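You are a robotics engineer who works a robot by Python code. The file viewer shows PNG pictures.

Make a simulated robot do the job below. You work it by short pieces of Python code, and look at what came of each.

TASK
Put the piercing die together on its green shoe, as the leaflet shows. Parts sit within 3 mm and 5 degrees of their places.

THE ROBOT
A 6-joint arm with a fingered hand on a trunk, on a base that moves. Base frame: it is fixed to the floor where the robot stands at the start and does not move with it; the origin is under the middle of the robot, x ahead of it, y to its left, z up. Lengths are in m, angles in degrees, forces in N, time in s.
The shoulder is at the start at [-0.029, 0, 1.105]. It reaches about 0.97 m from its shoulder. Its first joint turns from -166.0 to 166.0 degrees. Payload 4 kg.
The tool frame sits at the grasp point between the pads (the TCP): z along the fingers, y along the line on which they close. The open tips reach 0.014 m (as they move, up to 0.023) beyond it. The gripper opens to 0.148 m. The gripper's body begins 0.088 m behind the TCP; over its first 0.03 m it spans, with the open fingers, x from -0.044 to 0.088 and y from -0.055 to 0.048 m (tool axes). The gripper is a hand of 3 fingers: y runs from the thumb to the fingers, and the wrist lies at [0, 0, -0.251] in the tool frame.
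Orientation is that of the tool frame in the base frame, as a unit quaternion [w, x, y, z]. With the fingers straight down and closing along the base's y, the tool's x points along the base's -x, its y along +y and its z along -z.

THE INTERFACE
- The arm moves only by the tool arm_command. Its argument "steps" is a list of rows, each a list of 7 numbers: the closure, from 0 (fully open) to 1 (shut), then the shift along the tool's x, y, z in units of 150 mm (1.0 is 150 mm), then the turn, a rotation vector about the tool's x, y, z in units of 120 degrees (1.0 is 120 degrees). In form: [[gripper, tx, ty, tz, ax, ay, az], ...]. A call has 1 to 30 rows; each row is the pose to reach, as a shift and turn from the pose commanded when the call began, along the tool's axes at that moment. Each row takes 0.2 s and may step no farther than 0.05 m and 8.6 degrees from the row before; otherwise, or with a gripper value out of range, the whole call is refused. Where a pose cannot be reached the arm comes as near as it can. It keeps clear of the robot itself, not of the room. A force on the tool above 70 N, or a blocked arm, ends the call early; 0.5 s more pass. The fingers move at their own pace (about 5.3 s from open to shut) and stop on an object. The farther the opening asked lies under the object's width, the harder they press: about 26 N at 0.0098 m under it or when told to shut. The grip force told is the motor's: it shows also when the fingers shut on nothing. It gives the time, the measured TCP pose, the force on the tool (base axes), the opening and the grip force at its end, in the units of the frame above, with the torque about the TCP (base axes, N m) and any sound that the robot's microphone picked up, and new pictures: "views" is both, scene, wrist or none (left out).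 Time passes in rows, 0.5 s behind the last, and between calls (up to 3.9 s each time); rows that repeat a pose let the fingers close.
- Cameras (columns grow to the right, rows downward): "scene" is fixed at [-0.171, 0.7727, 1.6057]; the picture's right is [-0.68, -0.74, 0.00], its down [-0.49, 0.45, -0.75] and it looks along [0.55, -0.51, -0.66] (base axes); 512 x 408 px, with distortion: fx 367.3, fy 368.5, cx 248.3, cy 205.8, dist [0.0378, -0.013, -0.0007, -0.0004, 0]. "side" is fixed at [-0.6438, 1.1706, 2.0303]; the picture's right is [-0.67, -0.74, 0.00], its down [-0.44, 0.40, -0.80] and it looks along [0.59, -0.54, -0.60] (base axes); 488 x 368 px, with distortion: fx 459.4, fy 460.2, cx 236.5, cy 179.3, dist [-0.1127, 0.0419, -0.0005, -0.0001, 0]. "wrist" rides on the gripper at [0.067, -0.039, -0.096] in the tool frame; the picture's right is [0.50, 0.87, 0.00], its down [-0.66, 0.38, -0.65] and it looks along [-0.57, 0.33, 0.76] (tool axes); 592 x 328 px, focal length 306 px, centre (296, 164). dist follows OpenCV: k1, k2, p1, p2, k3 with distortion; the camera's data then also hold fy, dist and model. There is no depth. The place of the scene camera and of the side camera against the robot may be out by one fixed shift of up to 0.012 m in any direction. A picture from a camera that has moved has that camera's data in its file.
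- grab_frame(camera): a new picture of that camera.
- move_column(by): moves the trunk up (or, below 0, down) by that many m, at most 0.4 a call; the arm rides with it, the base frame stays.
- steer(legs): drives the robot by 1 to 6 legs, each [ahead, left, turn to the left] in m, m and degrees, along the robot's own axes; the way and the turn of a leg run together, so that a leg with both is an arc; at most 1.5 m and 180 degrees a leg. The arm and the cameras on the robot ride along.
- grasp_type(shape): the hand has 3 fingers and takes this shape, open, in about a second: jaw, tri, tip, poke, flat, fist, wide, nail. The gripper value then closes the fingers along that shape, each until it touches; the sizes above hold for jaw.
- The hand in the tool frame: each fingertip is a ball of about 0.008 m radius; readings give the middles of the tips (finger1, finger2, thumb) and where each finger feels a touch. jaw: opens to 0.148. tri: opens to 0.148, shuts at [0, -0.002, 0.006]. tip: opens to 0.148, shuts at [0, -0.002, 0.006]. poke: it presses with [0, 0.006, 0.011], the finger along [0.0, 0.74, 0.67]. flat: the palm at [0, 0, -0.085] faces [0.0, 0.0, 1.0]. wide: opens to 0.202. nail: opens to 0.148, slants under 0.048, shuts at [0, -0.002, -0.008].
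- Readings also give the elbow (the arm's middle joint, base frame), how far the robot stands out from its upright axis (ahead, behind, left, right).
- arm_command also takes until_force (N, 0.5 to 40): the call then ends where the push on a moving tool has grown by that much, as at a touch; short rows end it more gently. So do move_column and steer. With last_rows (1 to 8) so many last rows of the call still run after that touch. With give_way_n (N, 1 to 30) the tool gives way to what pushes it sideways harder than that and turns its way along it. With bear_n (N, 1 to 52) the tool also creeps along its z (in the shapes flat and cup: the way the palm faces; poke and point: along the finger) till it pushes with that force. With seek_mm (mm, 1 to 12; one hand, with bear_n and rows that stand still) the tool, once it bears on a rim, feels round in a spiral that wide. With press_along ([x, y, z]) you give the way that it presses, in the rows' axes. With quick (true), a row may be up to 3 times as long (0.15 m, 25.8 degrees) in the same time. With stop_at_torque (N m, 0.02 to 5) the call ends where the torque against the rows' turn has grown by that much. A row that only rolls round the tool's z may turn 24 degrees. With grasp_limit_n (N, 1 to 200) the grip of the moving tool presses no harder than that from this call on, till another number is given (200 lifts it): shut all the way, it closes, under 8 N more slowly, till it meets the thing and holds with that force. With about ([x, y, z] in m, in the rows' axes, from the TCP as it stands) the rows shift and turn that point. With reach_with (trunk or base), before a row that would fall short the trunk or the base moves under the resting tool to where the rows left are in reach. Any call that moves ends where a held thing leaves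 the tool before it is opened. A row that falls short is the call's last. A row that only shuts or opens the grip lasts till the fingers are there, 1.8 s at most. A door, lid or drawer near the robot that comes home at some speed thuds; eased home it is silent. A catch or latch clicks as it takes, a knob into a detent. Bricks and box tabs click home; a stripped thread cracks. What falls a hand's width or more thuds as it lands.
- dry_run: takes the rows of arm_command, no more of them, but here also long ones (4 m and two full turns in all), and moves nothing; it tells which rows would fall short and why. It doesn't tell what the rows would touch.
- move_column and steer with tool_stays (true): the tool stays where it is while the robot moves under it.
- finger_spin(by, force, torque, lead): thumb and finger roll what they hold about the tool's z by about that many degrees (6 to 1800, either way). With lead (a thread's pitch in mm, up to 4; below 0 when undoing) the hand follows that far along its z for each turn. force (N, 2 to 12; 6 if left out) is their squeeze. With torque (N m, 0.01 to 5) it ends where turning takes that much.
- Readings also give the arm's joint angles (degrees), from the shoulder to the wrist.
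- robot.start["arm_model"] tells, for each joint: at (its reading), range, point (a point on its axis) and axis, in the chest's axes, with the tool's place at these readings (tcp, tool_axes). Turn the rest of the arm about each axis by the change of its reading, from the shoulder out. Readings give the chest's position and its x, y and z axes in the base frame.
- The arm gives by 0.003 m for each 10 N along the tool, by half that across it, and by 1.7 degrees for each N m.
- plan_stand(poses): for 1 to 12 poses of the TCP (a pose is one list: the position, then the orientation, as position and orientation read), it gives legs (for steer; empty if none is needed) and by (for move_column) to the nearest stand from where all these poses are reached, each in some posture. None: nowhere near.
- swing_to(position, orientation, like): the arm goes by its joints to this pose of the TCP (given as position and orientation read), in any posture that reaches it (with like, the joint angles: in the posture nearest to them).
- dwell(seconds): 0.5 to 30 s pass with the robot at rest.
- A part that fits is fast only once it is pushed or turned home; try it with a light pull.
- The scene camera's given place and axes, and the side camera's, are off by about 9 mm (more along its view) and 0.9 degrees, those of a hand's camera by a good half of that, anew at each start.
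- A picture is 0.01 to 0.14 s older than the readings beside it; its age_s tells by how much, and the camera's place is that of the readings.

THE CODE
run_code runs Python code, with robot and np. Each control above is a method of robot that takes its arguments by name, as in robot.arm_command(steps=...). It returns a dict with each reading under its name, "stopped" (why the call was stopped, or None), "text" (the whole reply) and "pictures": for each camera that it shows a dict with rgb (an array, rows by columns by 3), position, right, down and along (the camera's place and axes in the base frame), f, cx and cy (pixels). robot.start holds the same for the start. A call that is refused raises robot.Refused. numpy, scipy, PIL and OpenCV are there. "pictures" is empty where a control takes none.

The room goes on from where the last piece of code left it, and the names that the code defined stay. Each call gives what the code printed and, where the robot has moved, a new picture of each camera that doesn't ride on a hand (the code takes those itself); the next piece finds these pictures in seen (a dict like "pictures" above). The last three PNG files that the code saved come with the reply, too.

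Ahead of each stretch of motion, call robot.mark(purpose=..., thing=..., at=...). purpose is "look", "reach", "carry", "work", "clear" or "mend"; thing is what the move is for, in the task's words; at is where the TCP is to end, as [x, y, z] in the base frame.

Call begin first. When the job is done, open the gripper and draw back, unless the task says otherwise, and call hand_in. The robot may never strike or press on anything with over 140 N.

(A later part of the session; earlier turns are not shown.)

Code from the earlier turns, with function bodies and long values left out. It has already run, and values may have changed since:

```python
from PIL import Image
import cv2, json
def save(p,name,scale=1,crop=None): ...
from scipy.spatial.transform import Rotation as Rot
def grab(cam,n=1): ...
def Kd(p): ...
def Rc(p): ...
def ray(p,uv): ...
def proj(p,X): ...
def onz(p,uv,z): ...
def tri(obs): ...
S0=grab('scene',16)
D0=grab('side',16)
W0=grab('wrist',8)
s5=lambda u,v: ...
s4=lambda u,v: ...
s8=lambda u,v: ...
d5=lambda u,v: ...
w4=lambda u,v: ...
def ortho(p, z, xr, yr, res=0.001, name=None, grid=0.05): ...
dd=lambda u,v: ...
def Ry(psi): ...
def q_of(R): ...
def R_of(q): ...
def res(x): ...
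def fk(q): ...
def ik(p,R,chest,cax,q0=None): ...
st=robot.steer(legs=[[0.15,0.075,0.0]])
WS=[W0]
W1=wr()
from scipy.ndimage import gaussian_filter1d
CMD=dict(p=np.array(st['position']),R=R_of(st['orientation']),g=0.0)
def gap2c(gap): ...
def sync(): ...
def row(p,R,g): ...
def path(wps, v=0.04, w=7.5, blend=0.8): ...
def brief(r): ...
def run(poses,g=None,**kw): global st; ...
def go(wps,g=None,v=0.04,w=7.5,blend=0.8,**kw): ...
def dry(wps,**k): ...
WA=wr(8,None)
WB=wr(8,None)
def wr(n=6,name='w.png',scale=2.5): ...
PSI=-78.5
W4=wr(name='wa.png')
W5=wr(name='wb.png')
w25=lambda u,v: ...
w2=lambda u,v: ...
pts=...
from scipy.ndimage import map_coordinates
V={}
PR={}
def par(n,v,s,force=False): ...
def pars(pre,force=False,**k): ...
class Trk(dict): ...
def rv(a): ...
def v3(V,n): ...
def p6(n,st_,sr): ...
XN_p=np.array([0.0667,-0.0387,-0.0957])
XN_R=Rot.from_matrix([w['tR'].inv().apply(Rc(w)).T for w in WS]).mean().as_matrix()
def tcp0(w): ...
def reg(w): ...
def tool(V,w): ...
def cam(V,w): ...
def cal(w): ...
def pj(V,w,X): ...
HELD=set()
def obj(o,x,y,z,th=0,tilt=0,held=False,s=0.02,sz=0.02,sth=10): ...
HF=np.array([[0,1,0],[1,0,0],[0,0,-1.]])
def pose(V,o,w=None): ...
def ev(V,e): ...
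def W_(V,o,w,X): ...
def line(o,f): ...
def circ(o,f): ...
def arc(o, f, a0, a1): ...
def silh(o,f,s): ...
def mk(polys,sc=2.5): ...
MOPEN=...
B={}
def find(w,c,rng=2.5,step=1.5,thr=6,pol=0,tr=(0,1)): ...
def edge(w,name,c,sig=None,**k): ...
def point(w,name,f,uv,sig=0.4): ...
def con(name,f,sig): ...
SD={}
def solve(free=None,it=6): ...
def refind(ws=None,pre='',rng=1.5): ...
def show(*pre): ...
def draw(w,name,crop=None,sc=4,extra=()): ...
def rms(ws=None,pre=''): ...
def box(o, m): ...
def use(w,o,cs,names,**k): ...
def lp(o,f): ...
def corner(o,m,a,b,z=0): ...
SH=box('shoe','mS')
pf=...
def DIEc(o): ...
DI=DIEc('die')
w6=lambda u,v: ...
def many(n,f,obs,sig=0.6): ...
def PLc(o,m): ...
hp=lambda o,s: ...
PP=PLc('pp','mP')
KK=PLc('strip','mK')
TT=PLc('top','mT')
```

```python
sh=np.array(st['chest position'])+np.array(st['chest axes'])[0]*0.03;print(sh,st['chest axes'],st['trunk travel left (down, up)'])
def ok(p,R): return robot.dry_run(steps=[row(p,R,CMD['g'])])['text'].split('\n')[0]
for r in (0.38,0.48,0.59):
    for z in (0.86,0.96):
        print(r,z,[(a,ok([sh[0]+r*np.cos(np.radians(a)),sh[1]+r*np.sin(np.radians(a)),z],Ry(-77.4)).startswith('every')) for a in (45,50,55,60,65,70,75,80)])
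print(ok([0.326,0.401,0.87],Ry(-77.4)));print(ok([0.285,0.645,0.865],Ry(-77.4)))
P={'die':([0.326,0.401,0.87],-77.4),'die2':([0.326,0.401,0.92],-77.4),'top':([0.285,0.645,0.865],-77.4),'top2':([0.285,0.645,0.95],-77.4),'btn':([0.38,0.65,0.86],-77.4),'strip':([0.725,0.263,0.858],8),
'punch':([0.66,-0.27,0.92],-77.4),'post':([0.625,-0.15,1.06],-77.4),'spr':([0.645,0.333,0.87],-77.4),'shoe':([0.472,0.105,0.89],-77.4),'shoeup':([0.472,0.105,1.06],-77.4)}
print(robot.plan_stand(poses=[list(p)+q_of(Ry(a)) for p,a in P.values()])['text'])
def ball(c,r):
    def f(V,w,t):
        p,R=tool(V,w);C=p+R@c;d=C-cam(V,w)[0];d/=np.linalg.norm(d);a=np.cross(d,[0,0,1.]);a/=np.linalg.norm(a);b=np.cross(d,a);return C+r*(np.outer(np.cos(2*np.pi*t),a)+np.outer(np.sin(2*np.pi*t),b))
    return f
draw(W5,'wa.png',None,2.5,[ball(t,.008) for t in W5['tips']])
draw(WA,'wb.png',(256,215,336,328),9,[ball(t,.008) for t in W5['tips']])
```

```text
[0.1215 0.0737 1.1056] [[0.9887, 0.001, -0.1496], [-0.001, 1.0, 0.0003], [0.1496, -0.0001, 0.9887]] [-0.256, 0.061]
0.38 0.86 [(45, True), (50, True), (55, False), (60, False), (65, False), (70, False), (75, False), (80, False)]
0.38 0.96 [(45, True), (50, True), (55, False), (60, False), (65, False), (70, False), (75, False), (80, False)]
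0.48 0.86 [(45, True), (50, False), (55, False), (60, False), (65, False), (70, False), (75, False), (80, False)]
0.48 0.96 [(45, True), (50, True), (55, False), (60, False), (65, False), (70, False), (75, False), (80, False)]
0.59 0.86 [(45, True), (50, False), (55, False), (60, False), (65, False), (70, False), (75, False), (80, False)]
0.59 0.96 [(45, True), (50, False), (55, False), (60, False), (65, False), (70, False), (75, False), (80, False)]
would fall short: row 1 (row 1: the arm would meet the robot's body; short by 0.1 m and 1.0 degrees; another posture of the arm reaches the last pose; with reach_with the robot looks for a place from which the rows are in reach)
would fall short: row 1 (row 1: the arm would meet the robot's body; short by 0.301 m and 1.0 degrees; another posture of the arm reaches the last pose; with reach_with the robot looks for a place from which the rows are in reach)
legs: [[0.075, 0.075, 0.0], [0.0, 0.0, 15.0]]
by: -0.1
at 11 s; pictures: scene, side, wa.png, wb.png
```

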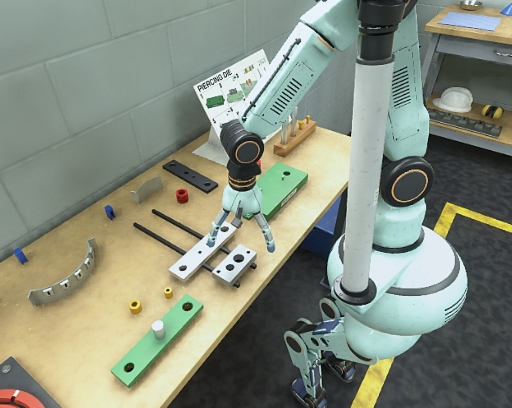

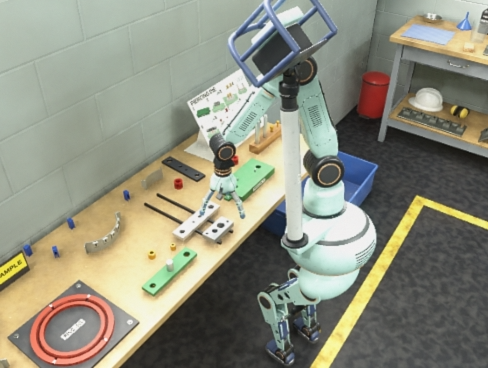

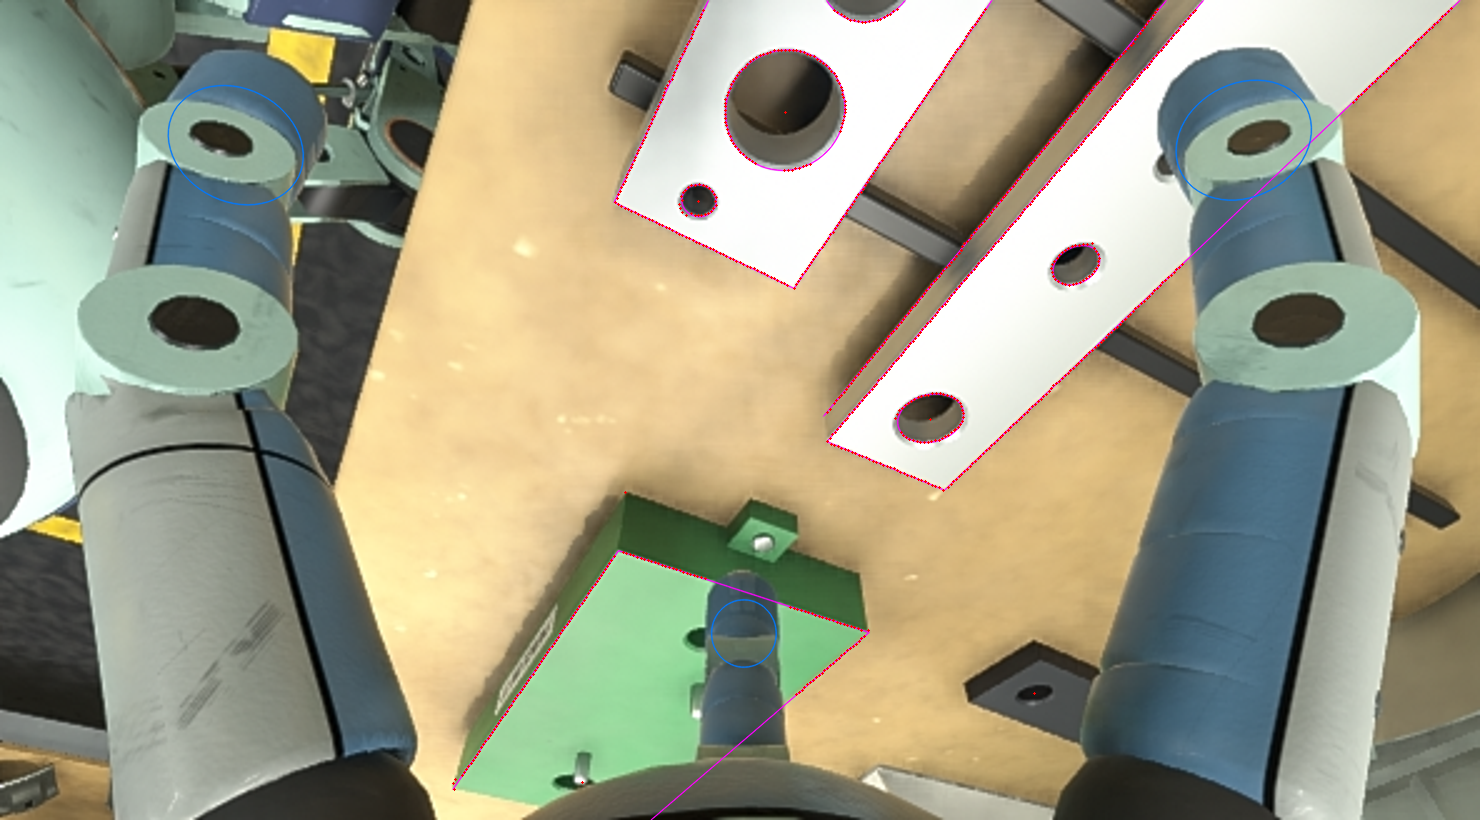

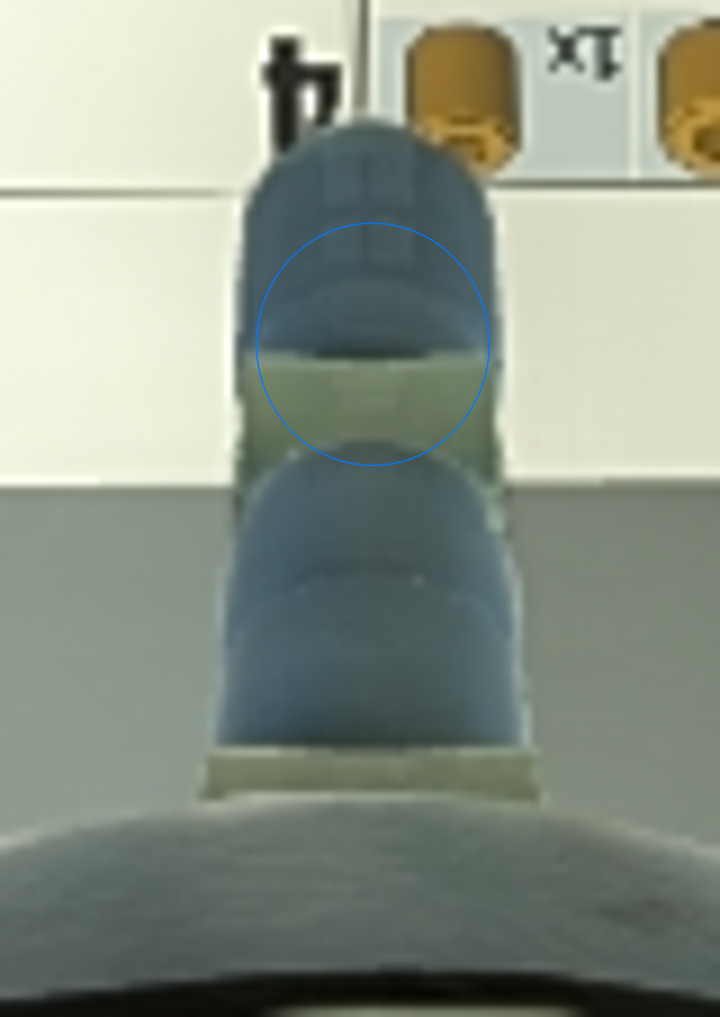

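```python
for k,(p,a) in P.items(): print(k,ok(p,Ry(a))[:110],'|',robot.plan_stand(poses=[list(p)+q_of(Ry(a))])['text'].replace('\n',' '))
for a in (-80,-65,-50,-30,-10,20,42):
    for z in (0.86,0.97,1.06):
        print(a,z,[r for r in (.28,.30,.33,.36,.55,.58,.60,.62,.64,.66,.68,.70,.72) if ok([sh[0]+r*np.cos(np.radians(a)),sh[1]+r*np.sin(np.radians(a)),z],Ry(-110)).startswith('every')])
Sc=cal(S0)
for k,uv,z in (('punchB',s8(927,660),.92),('punchS',s8(986,609),.92),('punchB base',s8(925,708),.882),('punchS base',s8(982,663),.882),('post1',s8(793,823),.882),('post2',s8(866,762),.882),('btnB',s4(178,537),.864),('btnS',s4(311,481),.864)): print(k,onz(Sc,uv,z))
show('spring1','spring2','post1top')
```

```text
die would fall short: row 1 (row 1: the arm would meet the robot's body; short by 0.1 m and 1.0 degrees; another p | legs: [] by: 0.0
die2 would fall short: row 1 (row 1: the arm would meet the robot's body; short by 0.057 m and 2.0 degrees; another | legs: [] by: 0.0
top would fall short: row 1 (row 1: the arm would meet the robot's body; short by 0.301 m and 1.0 degrees; another | legs: [[0.0, 0.075, 0.0]] by: 0.0
top2 would fall short: row 1 (row 1: the arm would meet the robot's body; short by 0.285 m and 1.0 degrees; another | legs: [[0.0, 0.075, 0.0]] by: 0.0
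btn would fall short: row 1 (row 1: the arm would meet the robot's body; short by 0.31 m and 1.0 degrees; another  | legs: [[0.0, 0.075, 0.0]] by: 0.0
strip every row is in reach | legs: [[0.075, 0.0, 0.0]] by: -0.1
punch every row is in reach | legs: [[0.075, -0.075, 0.0]] by: 0.0
post every row is in reach | legs: [[0.0, -0.075, 0.0]] by: 0.0
spr every row is in reach | legs: [] by: 0.0
shoe every row is in reach | legs: [] by: 0.0
shoeup every row is in reach | legs: [] by: 0.0
-80 0.86 []
-80 0.97 []
-80 1.06 []
-65 0.86 []
-65 0.97 []
-65 1.06 []
-50 0.86 [0.62, 0.64, 0.66, 0.68, 0.7, 0.72]
-50 0.97 [0.55, 0.58, 0.6, 0.62, 0.64, 0.66, 0.68, 0.7]
-50 1.06 [0.55, 0.58, 0.6, 0.62, 0.64, 0.66, 0.68]
-30 0.86 [0.55, 0.58, 0.6, 0.62, 0.64, 0.66, 0.68, 0.7, 0.72]
-30 0.97 [0.36, 0.55, 0.58, 0.6, 0.62, 0.64, 0.66, 0.68, 0.7]
-30 1.06 [0.28, 0.3, 0.33, 0.36, 0.55, 0.58, 0.6, 0.62, 0.64, 0.66, 0.68]
-10 0.86 [0.33, 0.36, 0.55, 0.58, 0.6, 0.62, 0.64, 0.66, 0.68, 0.7, 0.72]
-10 0.97 [0.28, 0.3, 0.33, 0.36, 0.55, 0.58, 0.6, 0.62, 0.64, 0.66, 0.68, 0.7]
-10 1.06 [0.28, 0.3, 0.33, 0.36, 0.55, 0.58, 0.6, 0.62, 0.64, 0.66, 0.68]
20 0.86 [0.28, 0.3, 0.33, 0.36, 0.55, 0.58, 0.6, 0.62, 0.64, 0.66, 0.68, 0.7, 0.72]
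20 0.97 [0.28, 0.3, 0.33, 0.36, 0.55, 0.58, 0.6, 0.62, 0.64, 0.66, 0.68, 0.7]
20 1.06 [0.28, 0.3, 0.33, 0.36, 0.55, 0.58, 0.6, 0.62, 0.64, 0.66, 0.68]
42 0.86 [0.28, 0.3, 0.33, 0.36, 0.55, 0.58, 0.6, 0.62, 0.64, 0.66, 0.68, 0.7, 0.72]
42 0.97 [0.28, 0.3, 0.33, 0.36, 0.55, 0.58, 0.6, 0.62, 0.64, 0.66, 0.68, 0.7]
42 1.06 [0.28, 0.3, 0.33, 0.36, 0.55, 0.58, 0.6, 0.62, 0.64, 0.66, 0.68]
punchB [ 0.6348 -0.2018  0.92  ]
punchS [ 0.6493 -0.2602  0.92  ]
punchB base [ 0.6485 -0.2209  0.882 ]
punchS base [ 0.6593 -0.2748  0.882 ]
post1 [ 0.6188 -0.098   0.882 ]
post2 [ 0.6332 -0.1626  0.882 ]
btnB [0.3817 0.6454 0.864 ]
btnS [0.3632 0.5677 0.864 ]
spring1 x 611.77(0.85) y 49.88(0.68) z 872.88(2.63)
spring2 x 641.96(1.37) y 336.32(1.30) z 873.00(2.76)
post1top x 621.36(1.53) y -96.75(0.77) z 996.38(2.60)
at 11 s; pictures: scene, side
```

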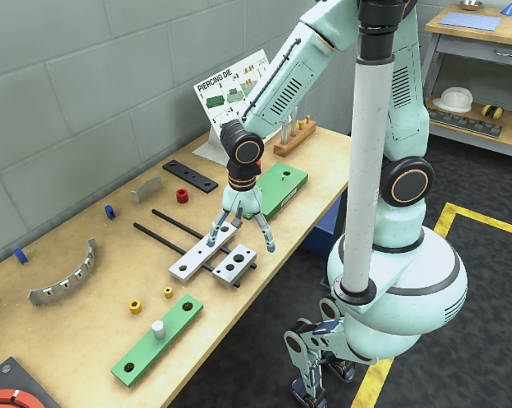

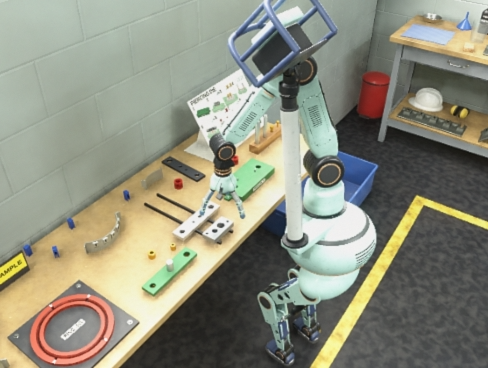

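```python
def pol(r,a,z): return [sh[0]+r*np.cos(np.radians(a)),sh[1]+r*np.sin(np.radians(a)),z]
def okp(ws): return robot.dry_run(steps=[row(p,R,CMD['g']) for p,R in ws])['text'].split('\n')[0]
for a in (-80,-70,-60,-45,-30):
    for z in (0.87,0.97,1.06):
        print(a,z,[r for r in (.28,.30,.33,.36,.55,.60,.64,.66,.68,.70,.72) if okp([(pol(.5,10,1.),Ry(-90)),(pol(.5,a/2,1.),Ry(-100)),(pol(.5,a,1.),Ry(-110)),(pol(r,a,z),Ry(-110))]).startswith('every')])
P['punch']=([0.66,-0.275,0.92],-77.4)
for bx,by,hd in ((.151,.076,33),(.145,.10,31),(.14,.11,31)):
    Rb=Rot.from_euler('z',hd,degrees=True);ch=np.array([bx,by,0])+Rb.apply([-.059,0,1.109]);ax=Rb.apply(np.array(st['chest axes']));s_=ch+ax[0]*.03
    print(bx,by,hd)
    for k,(p,a) in P.items(): d=np.array(p)-s_;print('  ',k,round(np.hypot(*d[:2]),3),round(np.degrees(np.arctan2(d[1],d[0]))-hd),ik(p,Ry(a),ch,ax)[0])
```

```text
-80 0.87 [0.28, 0.3, 0.33, 0.36, 0.55, 0.6, 0.64, 0.66, 0.68, 0.7, 0.72]
-80 0.97 [0.28, 0.3, 0.33, 0.36, 0.55, 0.6, 0.64, 0.66, 0.68, 0.7]
-80 1.06 [0.28, 0.3, 0.33, 0.36, 0.55, 0.6, 0.64, 0.66, 0.68]
-70 0.87 [0.28, 0.3, 0.33, 0.36, 0.55, 0.6, 0.64, 0.66, 0.68, 0.7, 0.72]
-70 0.97 [0.28, 0.3, 0.33, 0.36, 0.55, 0.6, 0.64, 0.66, 0.68, 0.7]
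-70 1.06 [0.28, 0.3, 0.33, 0.36, 0.55, 0.6, 0.64, 0.66, 0.68]
-60 0.87 [0.28, 0.3, 0.33, 0.36, 0.55, 0.6, 0.64, 0.66, 0.68, 0.7, 0.72]
-60 0.97 [0.28, 0.3, 0.33, 0.36, 0.55, 0.6, 0.64, 0.66, 0.68, 0.7]
-60 1.06 [0.28, 0.3, 0.33, 0.36, 0.55, 0.6, 0.64, 0.66, 0.68]
-45 0.87 [0.28, 0.3, 0.33, 0.36, 0.55, 0.6, 0.64, 0.66, 0.68, 0.7, 0.72]
-45 0.97 [0.28, 0.3, 0.33, 0.36, 0.55, 0.6, 0.64, 0.66, 0.68, 0.7]
-45 1.06 [0.28, 0.3, 0.33, 0.36, 0.55, 0.6, 0.64, 0.66, 0.68]
-30 0.87 [0.28, 0.3, 0.33, 0.36, 0.55, 0.6, 0.64, 0.66, 0.68, 0.7, 0.72]
-30 0.97 [0.28, 0.3, 0.33, 0.36, 0.55, 0.6, 0.64, 0.66, 0.68, 0.7]
-30 1.06 [0.28, 0.3, 0.33, 0.36, 0.55, 0.6, 0.64, 0.66, 0.68]
0.151 0.076 33
   die 0.395 27 [-27.  21.   0. 126.  -9.  26.  55.]
   die2 0.395 27 [-28.  14.   0. 125.  -7.  34.  54.]
   top 0.606 42 [-42.  45.  -0.  78.  -8.  50.  67.]
   top2 0.606 42 [-43.  38.  -0.  76.  -7.  59.  67.]
   btn 0.642 34 [-34.  50.   0.  67.  -6.  56.  57.]
   strip 0.632 -14 [ 14.  48.  -0.  70.   3.  54. -81.]
   punch 0.63 -65 [ 66.  47.  -0.  70.   9.  60. -50.]
   post 0.541 -56 [ 59.  23.   0.  86.   8.  66. -42.]
   spr 0.586 -5 [ 5. 40. -0. 84.  1. 48. 14.]
   shoe 0.349 -26 [ 26.  14.  -0. 134.   9.  25. -14.]
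   shoeup 0.349 -26 [ 28.  -7.  -0. 124.   5.  55. -10.]
0.145 0.1 31
   die 0.377 26 [-26.  19.  -0. 129.  -9.  24.  53.]
   die2 0.377 26 [-27.  12.   0. 128.  -7.  32.  51.]
   top 0.584 43 [-43.  42.  -0.  85.  -8.  47.  67.]
   top2 0.584 43 [-44.  35.  -0.  82.  -7.  57.  66.]
   btn 0.622 34 [-35.  47.   0.  74.  -6.  52.  57.]
   strip 0.631 -15 [ 15.  47.  -0.  71.   3.  53. -83.]
   punch 0.649 -65 [ 66.  50.   0.  63.   9.  63. -51.]
   post 0.557 -56 [ 59.  26.   0.  82.   8.  68. -43.]
   spr 0.581 -6 [ 6. 39.  0. 85.  1. 47. 12.]
   shoe 0.353 -28 [ 28.  14.  -0. 134.  10.  25. -19.]
   shoeup 0.353 -28 [ 31.  -6.  -0. 123.   5.  55. -15.]
0.14 0.11 31
   die 0.372 24 [-25.  19.   0. 130.  -9.  24.  51.]
   die2 0.372 24 [-25.  11.  -0. 129.  -7.  32.  49.]
   top 0.576 42 [-42.  41.   0.  87.  -8.  46.  66.]
   top2 0.576 42 [-43.  34.   0.  85.  -7.  56.  65.]
   btn 0.615 33 [-34.  46.   0.  76.  -6.  51.  56.]
   strip 0.633 -16 [ 16.  48.   0.  70.   3.  54. -84.]
   punch 0.659 -65 [ 66.  52.  -0.  60.   9.  65. -51.]
   post 0.566 -57 [ 60.  27.  -0.  80.   8.  69. -44.]
   spr 0.581 -7 [ 7. 39. -0. 85.  1. 47. 11.]
   shoe 0.357 -29 [ 30.  15.   0. 133.  10.  26. -20.]
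   shoeup 0.357 -29 [ 32.  -5.  -0. 123.   6.  55. -17.]
at 11 s; pictures: scene, side
```

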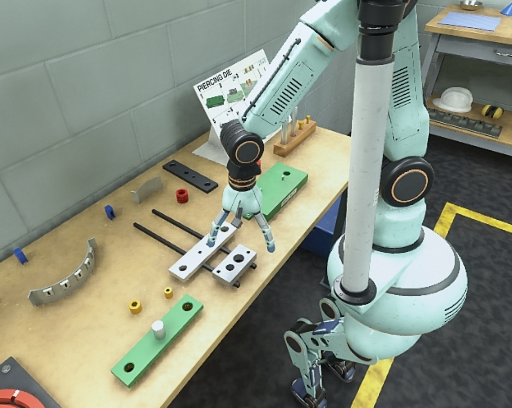

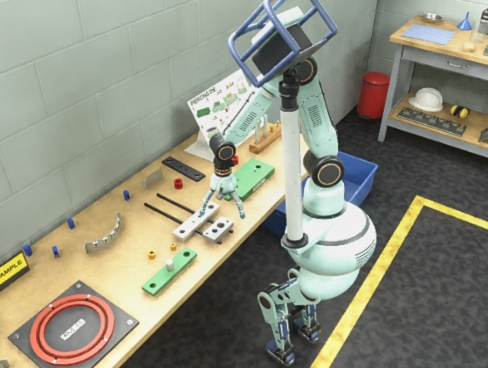

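```python
TH=12.6;PSI=TH-90;RB=Ry(PSI);eb=np.array([np.cos(np.radians(TH)),np.sin(np.radians(TH)),0]);ea=np.array([-eb[1],eb[0],0]);ez=np.array([0,0,1.])
def xy(p,z): return np.array([p[0],p[1],z])
gd=xy(v3(V,'die.')+0.012*eb,0.8705)
robot.mark(purpose='reach',thing='die block',at=list(gd))
st=robot.steer(legs=[[0,0,35]],tool_stays=True);print(st['text']);sync()
print(okp([(xy(gd,.92),RB),(gd,RB)]),okp([([0.285,0.645,0.95],RB),([0.285,0.645,0.86],RB)]))
if not st['stopped']:
    go([(xy(gd,0.915),RB)],g=gap2c(0.108),v=0.02)
    W6=wr()
```

```text
time_s: 16.0
position: [0.3186, 0.3624, 0.9637]
orientation: [0.0, 0.632, 0.775, -0.001]
wrist_force: [0.9, 0.8, 0.6]
ft_torque: [-0.03, -0.01, 0.01]
finger_gap: 0.148
grasp_force: 0.1
shape: jaw
fingertips: [[0.0708, 0.0409, 0.0059], [-0.0711, 0.0415, 0.0059], [-0.0004, -0.0821, 0.0059]]
joint angles: [-24.0, 4.6, 0.0, 129.2, -5.6, 38.5, 51.6]
elbow: [0.2048, 0.1483, 1.4615]
trunk travel left (down, up): [-0.256, 0.061]
robot x, y, heading: [0.1466, 0.0746, 35.1]
stands out: [0.382, 0.29, 0.334, 0.26]
chest position: [0.1017, 0.0405, 1.1092]
chest axes: [[0.8104, 0.5665, -0.1496], [-0.573, 0.8196, 0.0], [0.1226, 0.0857, 0.9888]]
every row is in reach every row is in reach
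t 17.6 p [0.3274, 0.4015, 0.9151] yaw,ry,rx [-77.5   -0.23   0.11] F [0.0, 0.4, -0.8] T [-0.01, -0.01, -0.01] gap 0.1042 grip 0.0 
  tips [[0.0523, 0.0303, 0.0057], [-0.0528, 0.0297, 0.0049], [0.0, -0.0625, 0.0058]] q [-25.6, 14.9, 0.0, 124.6, -7.2, 32.7, 53.9] | p-cmd mm [1.5 0.8 0.1]
  >> joints allow a turn about the tool's z of: [120.0, -220.0]
W 6 cam in tool [ 0.0661 -0.0364 -0.0946] [-0.5658  0.3262  0.7572]
at 18 s; pictures: scene, side, w.png
```

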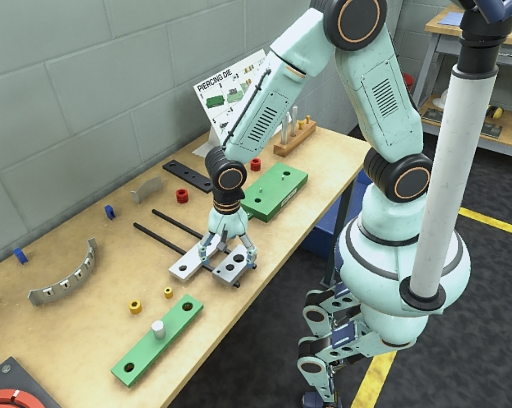

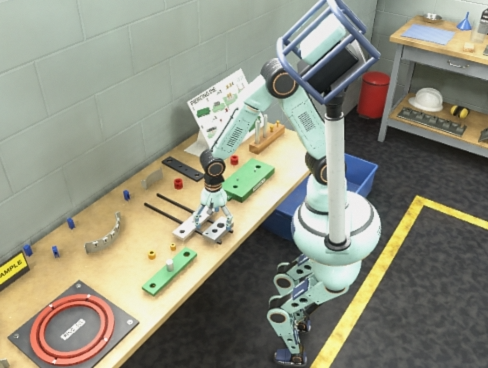

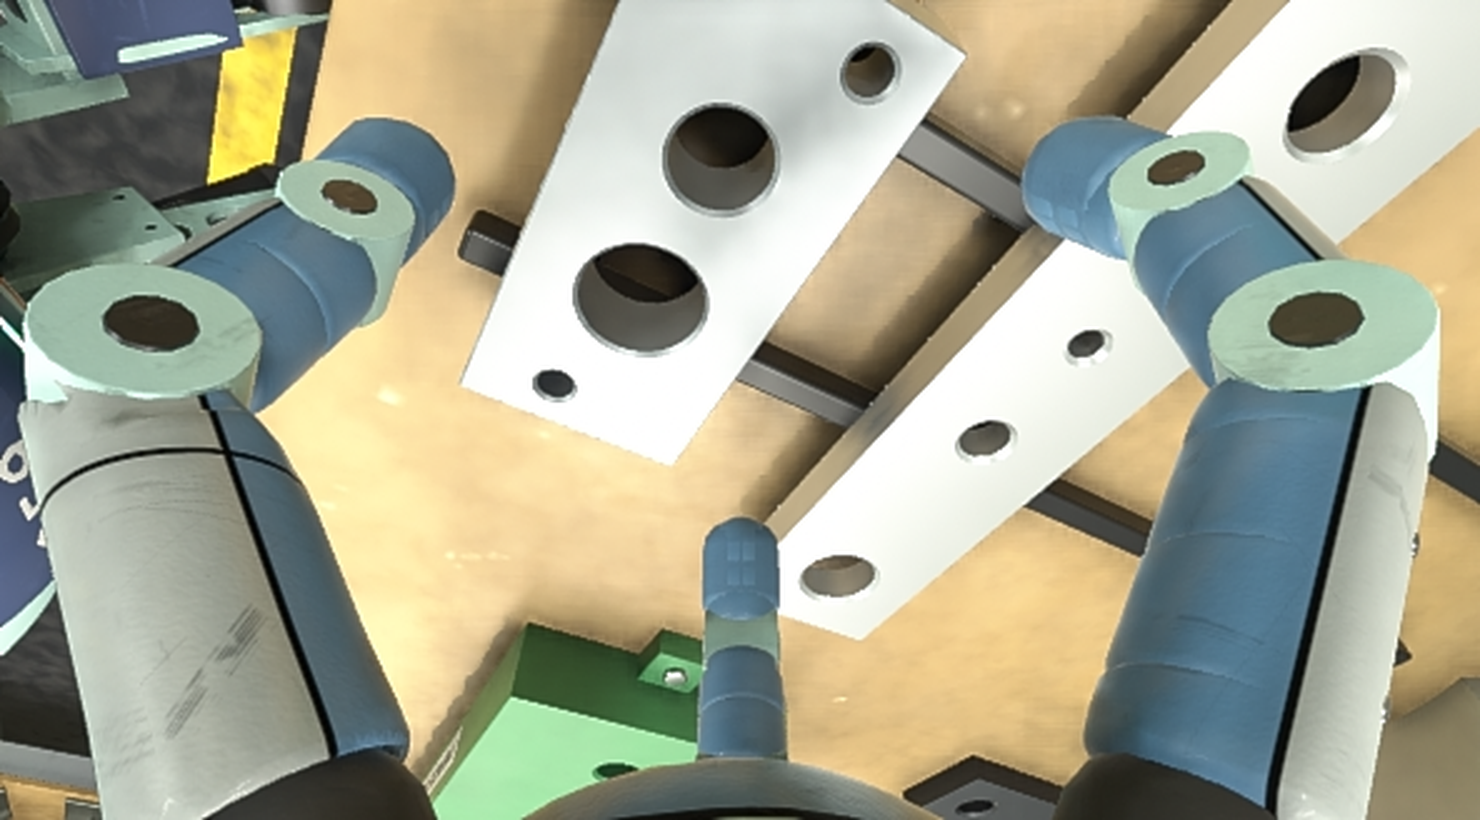

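```python
MFIX=mk([[(20,290),(130,255),(270,330),(335,490),(420,740),(435,820),(80,820),(15,400)],[(1205,320),(1300,255),(1440,290),(1440,450),(1380,820),(1052,820),(1085,720),(1150,490)],[(696,760),(788,760),(960,820),(520,820)]])
def automask(w,extra=None):
    a=w['rgb'].astype(float);blue=((a[...,2]>a[...,0]*1.25+4)&(a[...,2]>a[...,1]*1.04)).astype(np.uint8)
    blue=cv2.morphologyEx(blue,cv2.MORPH_OPEN,np.ones((2,2),np.uint8));m=cv2.dilate(blue,np.ones((7,7),np.uint8))|MFIX
    reg(w);p,R=tool(V,w);uv=pj(V,w,w['tips']@R.T+p)
    for u,e,th in zip(uv,((528,130),(296,328),(58,130)),(58,38,58)):
        e=np.array(e);u=u+(e-u)/np.linalg.norm(e-u)*th*.35
        cv2.line(m,tuple(int(x) for x in u),tuple(int(x) for x in e),1,th)
    if extra: m|=mk(extra)
    w['mask']=m
def fit(w,specs,free,rngs=(5,3,1.5),**k):
    for r in rngs:
        for o,cs,n in specs: use(w,o,cs,n,rng=r,**k)
        solve([w['id']+'.']+[f+'.' for f in free],it=5)
automask(W6)
DI['bb']=arc('die',lambda V:(0,V['mD.by'],-V['mD.h'],V['mD.br']-.0007),130,230);DI['sb']=arc('die',lambda V:(0,V['mD.sy'],-V['mD.h'],V['mD.sr']-.0007),130,230)
fit(W6,[('die',DI,'F K R L b s dR dL'),('pp',PP,'F K f hL b s'),('shoe',SH,'F L')],[])
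use(W5,'die',DI,'bb',rng=4);use(W6,'die',DI,'bb sb',rng=4)
solve();show('he','shoe','die','mD','pp','mP','W5','W6');rms([W6]);print(tool(V,W6)[0],W6['cp'],W6['tp'])
draw(W6,'w.png',None,2.5,[ball(t,.008) for t in W6['tips']])
```

```text
he tx 5.54(0.83) rx -0.10(0.07) ty -2.84(0.87) ry -0.16(0.06) tz -5.34(2.29) rz 0.21(0.10)
shoe x 472.09(0.56) y 104.92(0.56) z 873.65(2.45) th 12.59(0.10)
die x 314.34(0.84) y 397.50(0.84) z 875.51(2.46) th 12.68(0.11)
mD w 55.77(0.15) l 115.80(0.29) h 21.66(0.17) by -16.08(0.08) br 14.59(0.06) sy 19.89(0.08) sr 10.98(0.06) dr 4.59(0.05)
pp x 412.09(0.78) y 419.65(0.78) z 867.68(2.47) th 12.55(0.11)
mP w 52.48(0.16) l 221.38(0.53) h 13.76(0.14) hR 11.28(0.12) hL 9.37(0.06) b 6.60(0.07) s 4.16(0.08)
W5 tx -0.18(0.38) rx 0.01(0.06) ty -0.32(0.39) ry -0.02(0.06) tz -0.23(0.35) rz -0.03(0.05)
W6 tx -0.25(0.40) rx -0.01(0.05) ty 0.64(0.41) ry -0.03(0.06) tz 0.11(0.36) rz -0.07(0.05)
W6 die:F -0.02/0.45; W6 die:K -0.09/0.21; W6 die:R -0.01/0.17; W6 die:L 0.01/0.13; W6 die:b 0.02/0.22; W6 die:s -0.05/0.64; W6 die:dR 0.14/0.66; W6 die:dL -0.08/0.48; W6 pp:F -0.31/0.33; W6 pp:K -0.28/0.30; W6 pp:f 0.01/0.16; W6 pp:hL -0.01/0.28; W6 pp:b 0.08/0.36; W6 pp:s -0.01/0.31; W6 shoe:F 0.01/0.07; W6 shoe:L -0.03/0.11; W6 die:bb -0.07/0.12; W6 die:sb 0.03/0.20
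[0.3283 0.4021 0.9146] [0.3259 0.4007 0.915 ] [0.3274 0.4015 0.9151]
at 18 s; pictures: w.png
```

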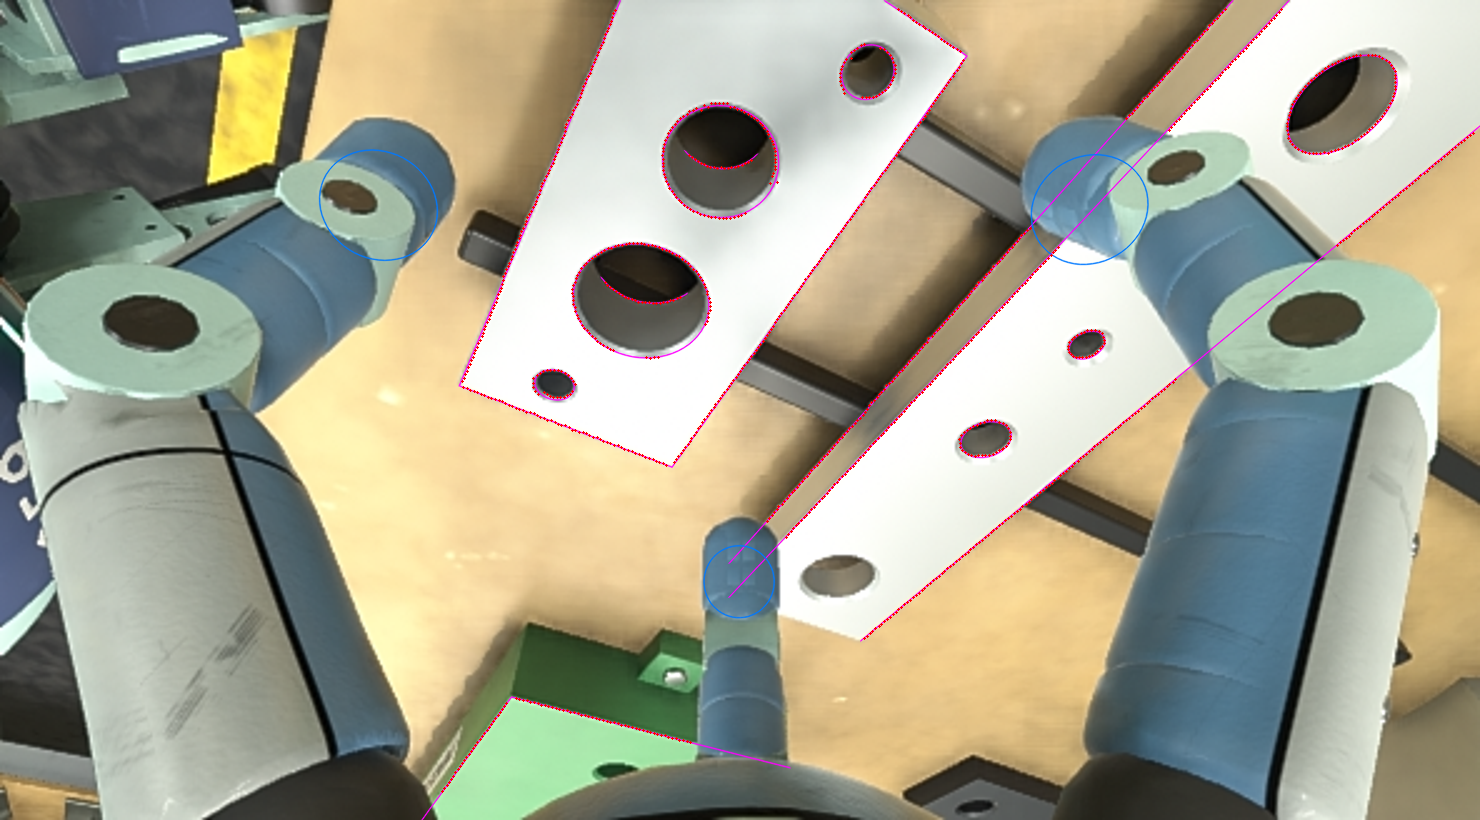

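```python
def vsync(w,rot=True):
    p,R=tool(V,w);print('vsync mm',np.round((p-CMD['p'])*1e3,1),'deg',np.round(np.degrees((Rot.from_matrix(R)*CMD['R'].inv()).as_rotvec()),2));CMD['p']=p.copy()
    if rot: CMD['R']=Rot.from_matrix(R)
def hold(g,n=1,**kw): return run([(CMD['p'],CMD['R'])]*n,g,**kw)
vsync(W6)
gd=xy(v3(V,'die.')+0.0128*eb,0.873)
robot.mark(purpose='reach',thing='die block',at=list(gd))
go([(gd,RB)],v=0.015)
hold(0.54)
W7=wr()
```

```text
vsync mm [ 2.4  1.5 -0.4] deg [ 0.14 -0.24 -0.2 ]
t 18.8 p [0.3263, 0.4004, 0.8723] yaw,ry,rx [-77.5    0.13  -0.34] F [0.0, 0.1, 1.0] T [-0.02, 0.01, 0.04] gap 0.1045 grip 0.1 
  tips [[0.054, 0.0311, 0.0058], [-0.0538, 0.0314, 0.0059], [0.0, -0.0625, 0.0058]] q [-25.2, 20.5, 0.0, 125.5, -8.2, 26.8, 54.9] | p-cmd mm [-0.5  0.1 -0.7]
  >> joints allow a turn about the tool's z of: [120.0, -220.0]
t 21.1 p [0.326, 0.4004, 0.8752] yaw,ry,rx [-77.57  -0.25  -0.05] F [4.2, 1.6, 4.7] T [0.06, -0.18, 0.0] gap 0.0776 grip 15.7 
  tips [[0.0427, 0.0234, 0.0065], [-0.0425, 0.0225, 0.0056], [-0.0005, -0.0451, 0.0063]] q [-25.3, 20.2, 0.0, 125.5, -8.8, 26.7, 55.5] | p-cmd mm [-0.8  0.1  2.2]
  >> mean force: [1.69, 0.47, 2.94]
  >> touch: [[0.0407, 0.0249, 0.013], [-0.0408, 0.0245, 0.0127], [0.0005, -0.0401, 0.0066]]
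  >> joints allow a turn about the tool's z of: [120.0, -220.0]
W 7 cam in tool [ 0.066  -0.0359 -0.0958] [-0.5662  0.3264  0.7569]
at 21 s; pictures: scene, side, w.png
```

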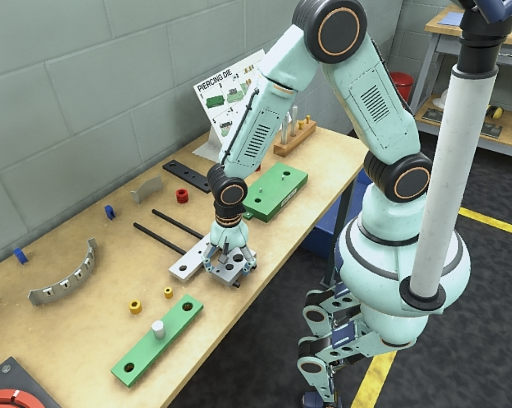

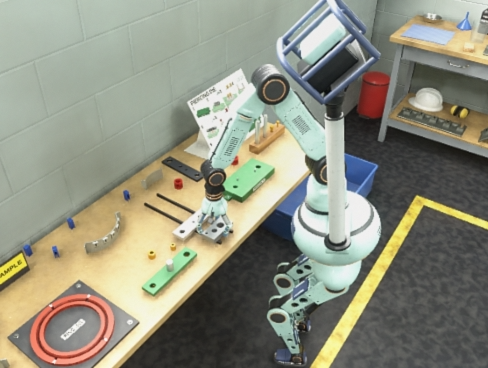

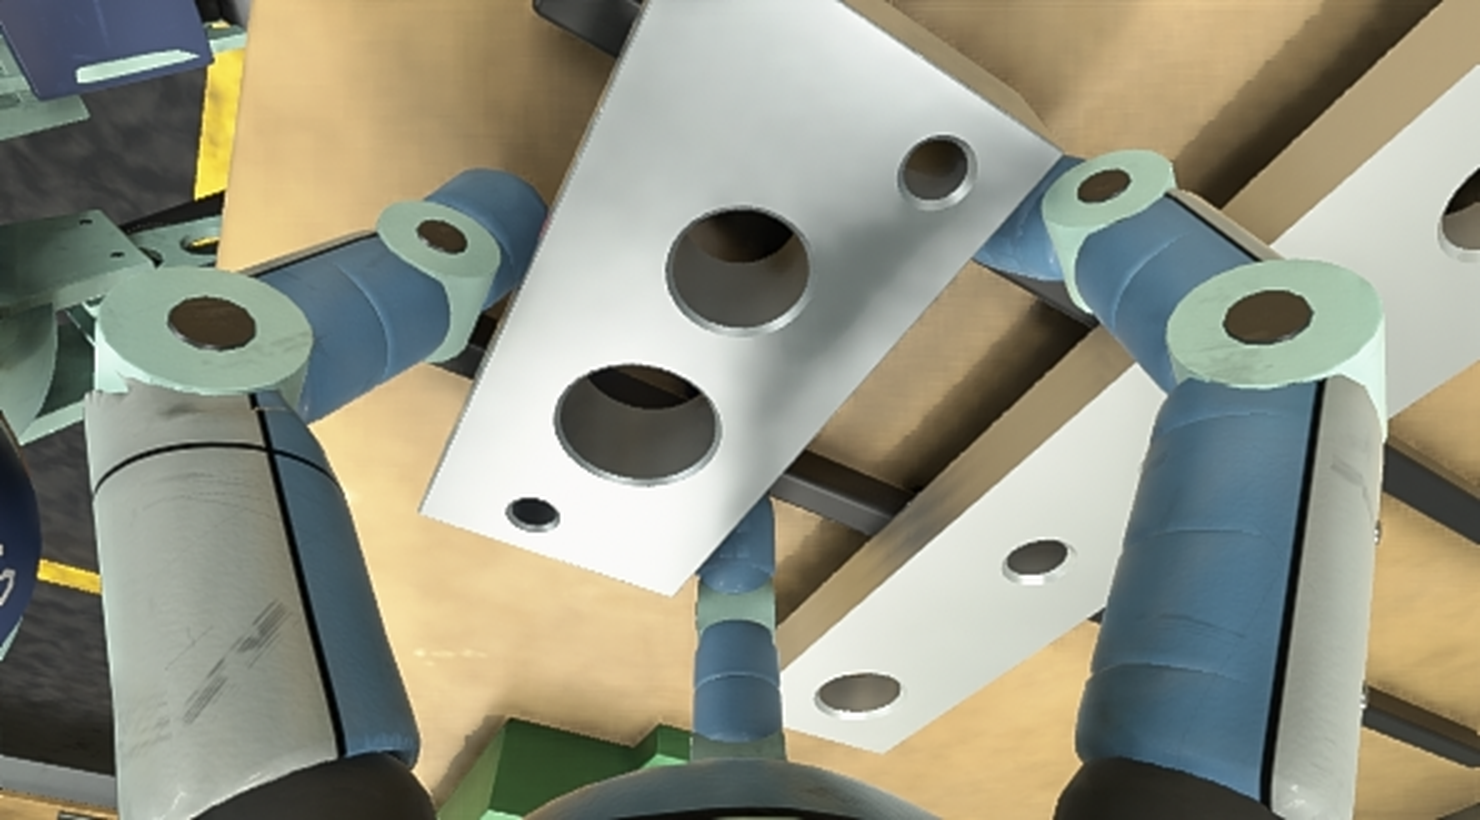

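```python
def inhand(o,src,w,tilt=4):
    reg(w);a,R=tool(V,w);R=R@HF;p,Q=pose(V,src,w);l=R.T@(p-a);M=R.T@Q
    obj(o,*l,np.degrees(np.arctan2(M[1,0],M[0,0])),tilt=tilt,held=True,s=.005,sz=.005,sth=4)
automask(W7);inhand('die7','die',W7);D7=DIEc('die7')
fit(W7,[('die7',D7,'F K R L b s dR dL'),('pp',PP,'F K f hR b')],['die7'])
show('die7','W7');print(tool(V,W7)[0],pose(V,'die7',W7)[0]);rms([W7])
draw(W7,'w.png',(130,0,500,290),4,[ball(t,.008) for t in W7['tips']]+[ball(t,.001) for t in st['touch']])
print(onz(cal(W6),[w25(920,120),w25(897,155),w25(758,355),w25(738,380)],0.8538)@np.c_[eb,ea]-v3(V,'die.')@np.c_[eb,ea])
save(grab('scene',6),'s.png',10,(180,210,280,300))
```

```text
die7 x -11.89(0.04) y 0.22(0.04) z 1.74(0.09) th 0.20(0.06) rx 0.43(0.09) ry -0.13(0.18)
W7 tx 0.40(0.23) rx -0.00(0.06) ty -0.16(0.19) ry -0.01(0.07) tz -1.13(0.24) rz -0.01(0.05)
[0.3278 0.4002 0.8741] [0.3161 0.3979 0.8758]
W7 die7:F -0.25/0.77; W7 die7:K 0.15/0.28; W7 die7:R -0.17/0.20; W7 die7:L -0.06/0.42; W7 die7:b -0.12/0.23; W7 die7:s 0.18/0.58; W7 die7:dR -0.16/0.85; W7 die7:dL -0.04/0.56; W7 pp:F -0.25/0.34; W7 pp:K -0.12/0.17; W7 pp:f 0.25/0.34; W7 pp:hR 0.37/0.43; W7 pp:b 0.13/0.39
[[ 0.0363  0.0407]
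 [ 0.0367  0.0322]
 [ 0.0379 -0.0295]
 [ 0.0375 -0.0395]]
at 21 s; pictures: w.png, s.png
```

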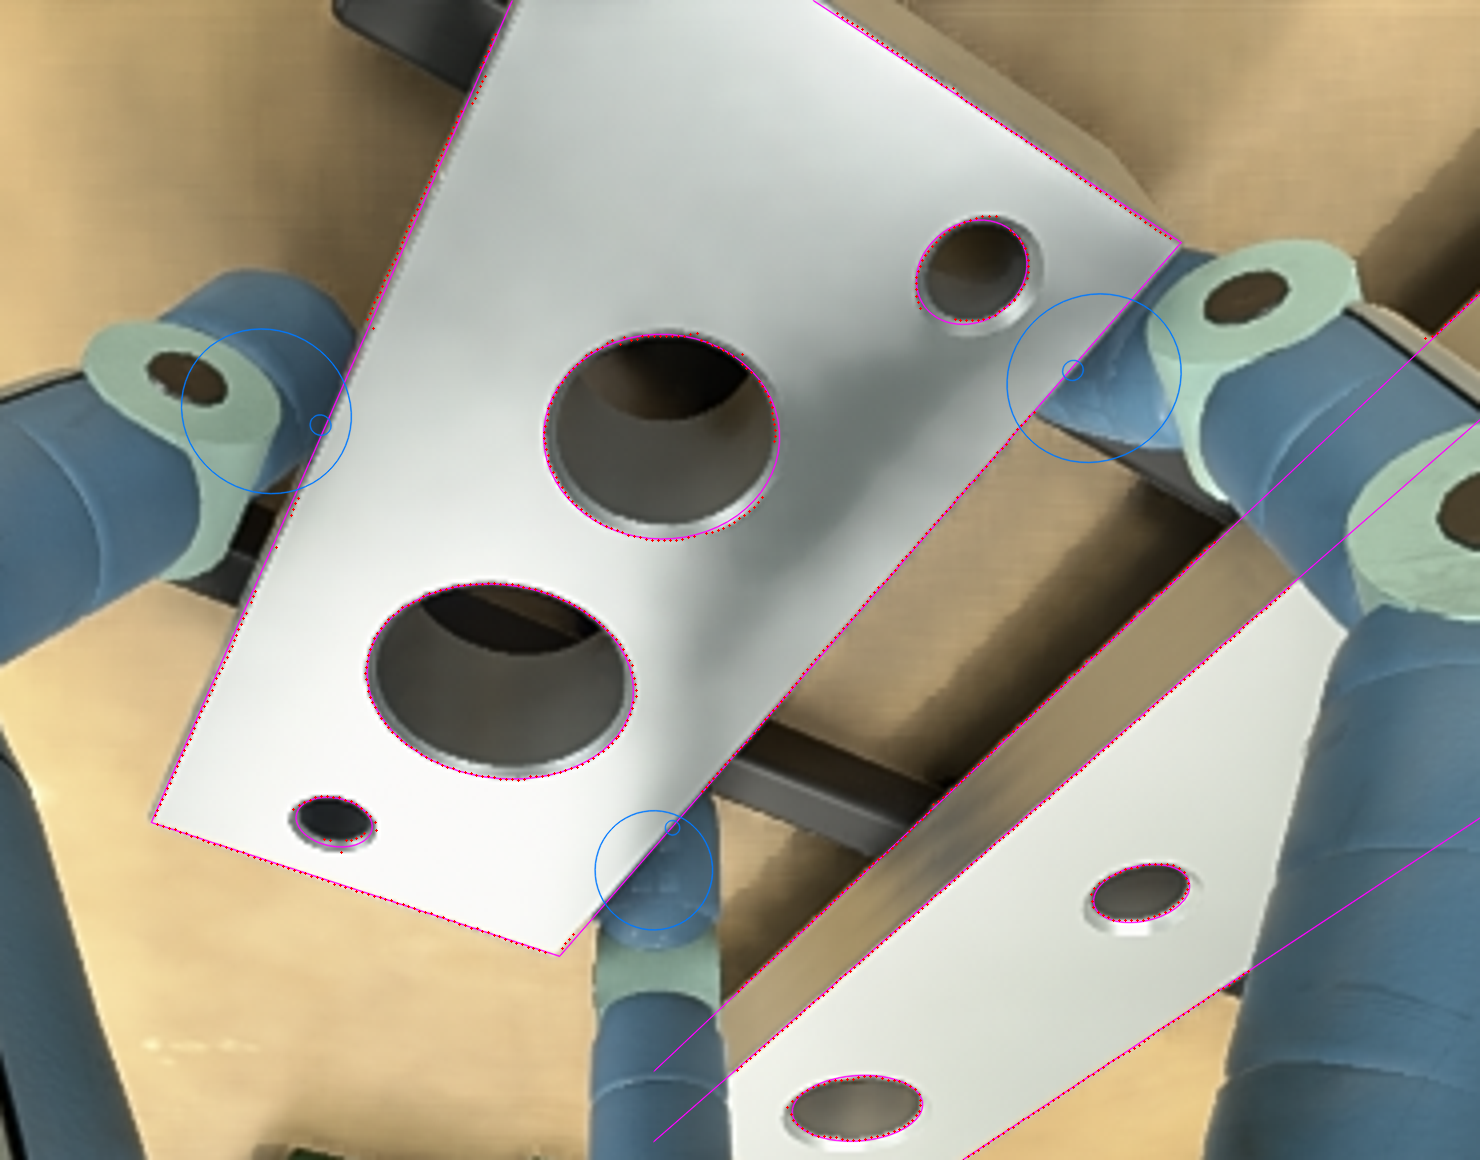

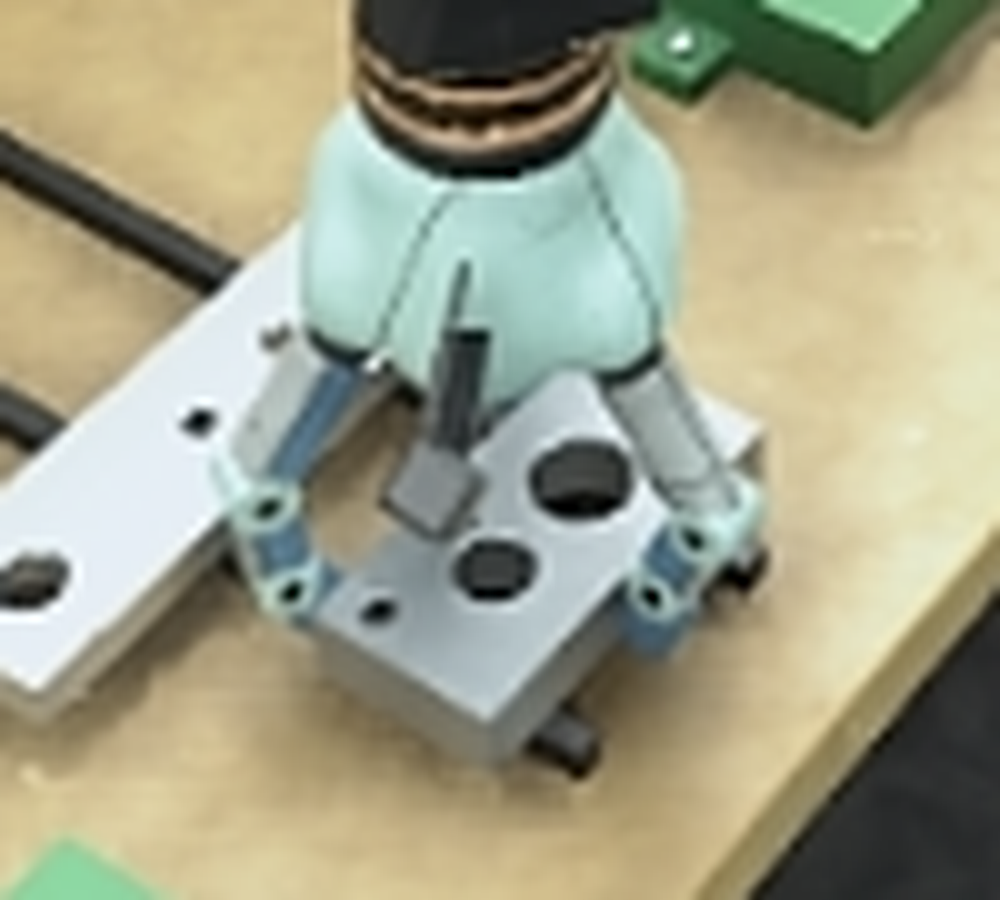

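```python
for a in 'xyz': PR['he.t'+a]=(0,0.01)
PR['die7.z']=(0.008,0.02)
con('rail_touch',lambda V:V['die7.z']-V['mD.h']+0.0130,0.0008);con('thumb7',lambda V:V['die7.x']-V['mD.w']/2+0.0402,0.0005)
solve(it=8);show('he','shoe','mS','die','die7','mD','pp','strip','top','post1top','spring1')
vsync(W7);CMD['p']-=np.array([4.2*.00015,1.6*.00015,4.7*.0003])
robot.mark(purpose='carry',thing='die block',at=list(xy(v3(V,'shoe.')+.012*eb,0.894)))
go([(CMD['p']+0.02*ez,RB)],g=0.6,v=0.006)
W8=wr()
```

```text
he tx 4.90(0.78) rx -0.11(0.06) ty -3.02(0.49) ry -0.16(0.06) tz -11.58(0.80) rz 0.18(0.09)
shoe x 472.01(0.47) y 104.57(0.48) z 880.20(0.87) th 12.64(0.09)
mS w 119.69(0.18) l 249.41(0.37) h 30.53(0.45) p 84.95(0.13) rR 11.07(0.09) rL 9.02(0.08) dRx -8.44(0.07) dRy -46.53(0.12) dLx 14.61(0.07) dLy 47.18(0.11) dh 14.76(0.20) dr 3.02(0.07)
die x 314.17(0.53) y 396.82(0.76) z 882.22(0.86) th 12.75(0.10)
die7 x -12.11(0.41) y -0.29(0.69) z 8.23(0.77) th 0.30(0.11) rx 0.47(0.11) ry -0.18(0.20)
mD w 55.65(0.12) l 115.61(0.24) h 21.61(0.15) by -16.01(0.06) br 14.59(0.04) sy 19.84(0.07) sr 10.92(0.04) dr 4.56(0.03)
pp x 411.77(0.53) y 419.00(0.69) z 874.39(0.89) th 12.59(0.10)
strip x 724.67(0.62) y 250.75(0.60) z 860.50(0.98) th 98.03(0.14)
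top x 275.18(1.44) y 640.03(1.18) z 872.42(2.09) th 12.68(0.15)
post1top x 621.25(1.52) y -96.72(0.64) z 1003.27(1.24)
spring1 x 611.46(0.82) y 49.53(0.61) z 880.08(1.10)
vsync mm [ 0.8 -0.2  1.4] deg [-0.06 -0.21 -0.17]
t 23.0 p [0.3263, 0.3992, 0.8939] yaw,ry,rx [-77.09   0.09   0.07] F [0.8, -0.4, -9.6] T [0.02, -0.15, 0.03] gap 0.063 grip 11.8 
  tips [[0.0174, 0.018, 0.0033], [-0.0185, 0.0174, 0.0033], [-0.0011, -0.0494, 0.006]] q [-25.3, 17.4, 0.0, 125.5, -7.2, 29.5, 53.4] | p-cmd mm [-0.7 -0.7  0.9]
  >> touch: [[0.018, 0.0133, 0.002], [-0.0181, 0.0125, 0.0026], [0.0002, -0.0441, 0.0073]]
  >> joints allow a turn about the tool's z of: [120.0, -220.0]
W 8 cam in tool [ 0.0673 -0.0374 -0.0961] [-0.5667  0.3245  0.7574]
at 23 s; pictures: scene, side, w.png
```

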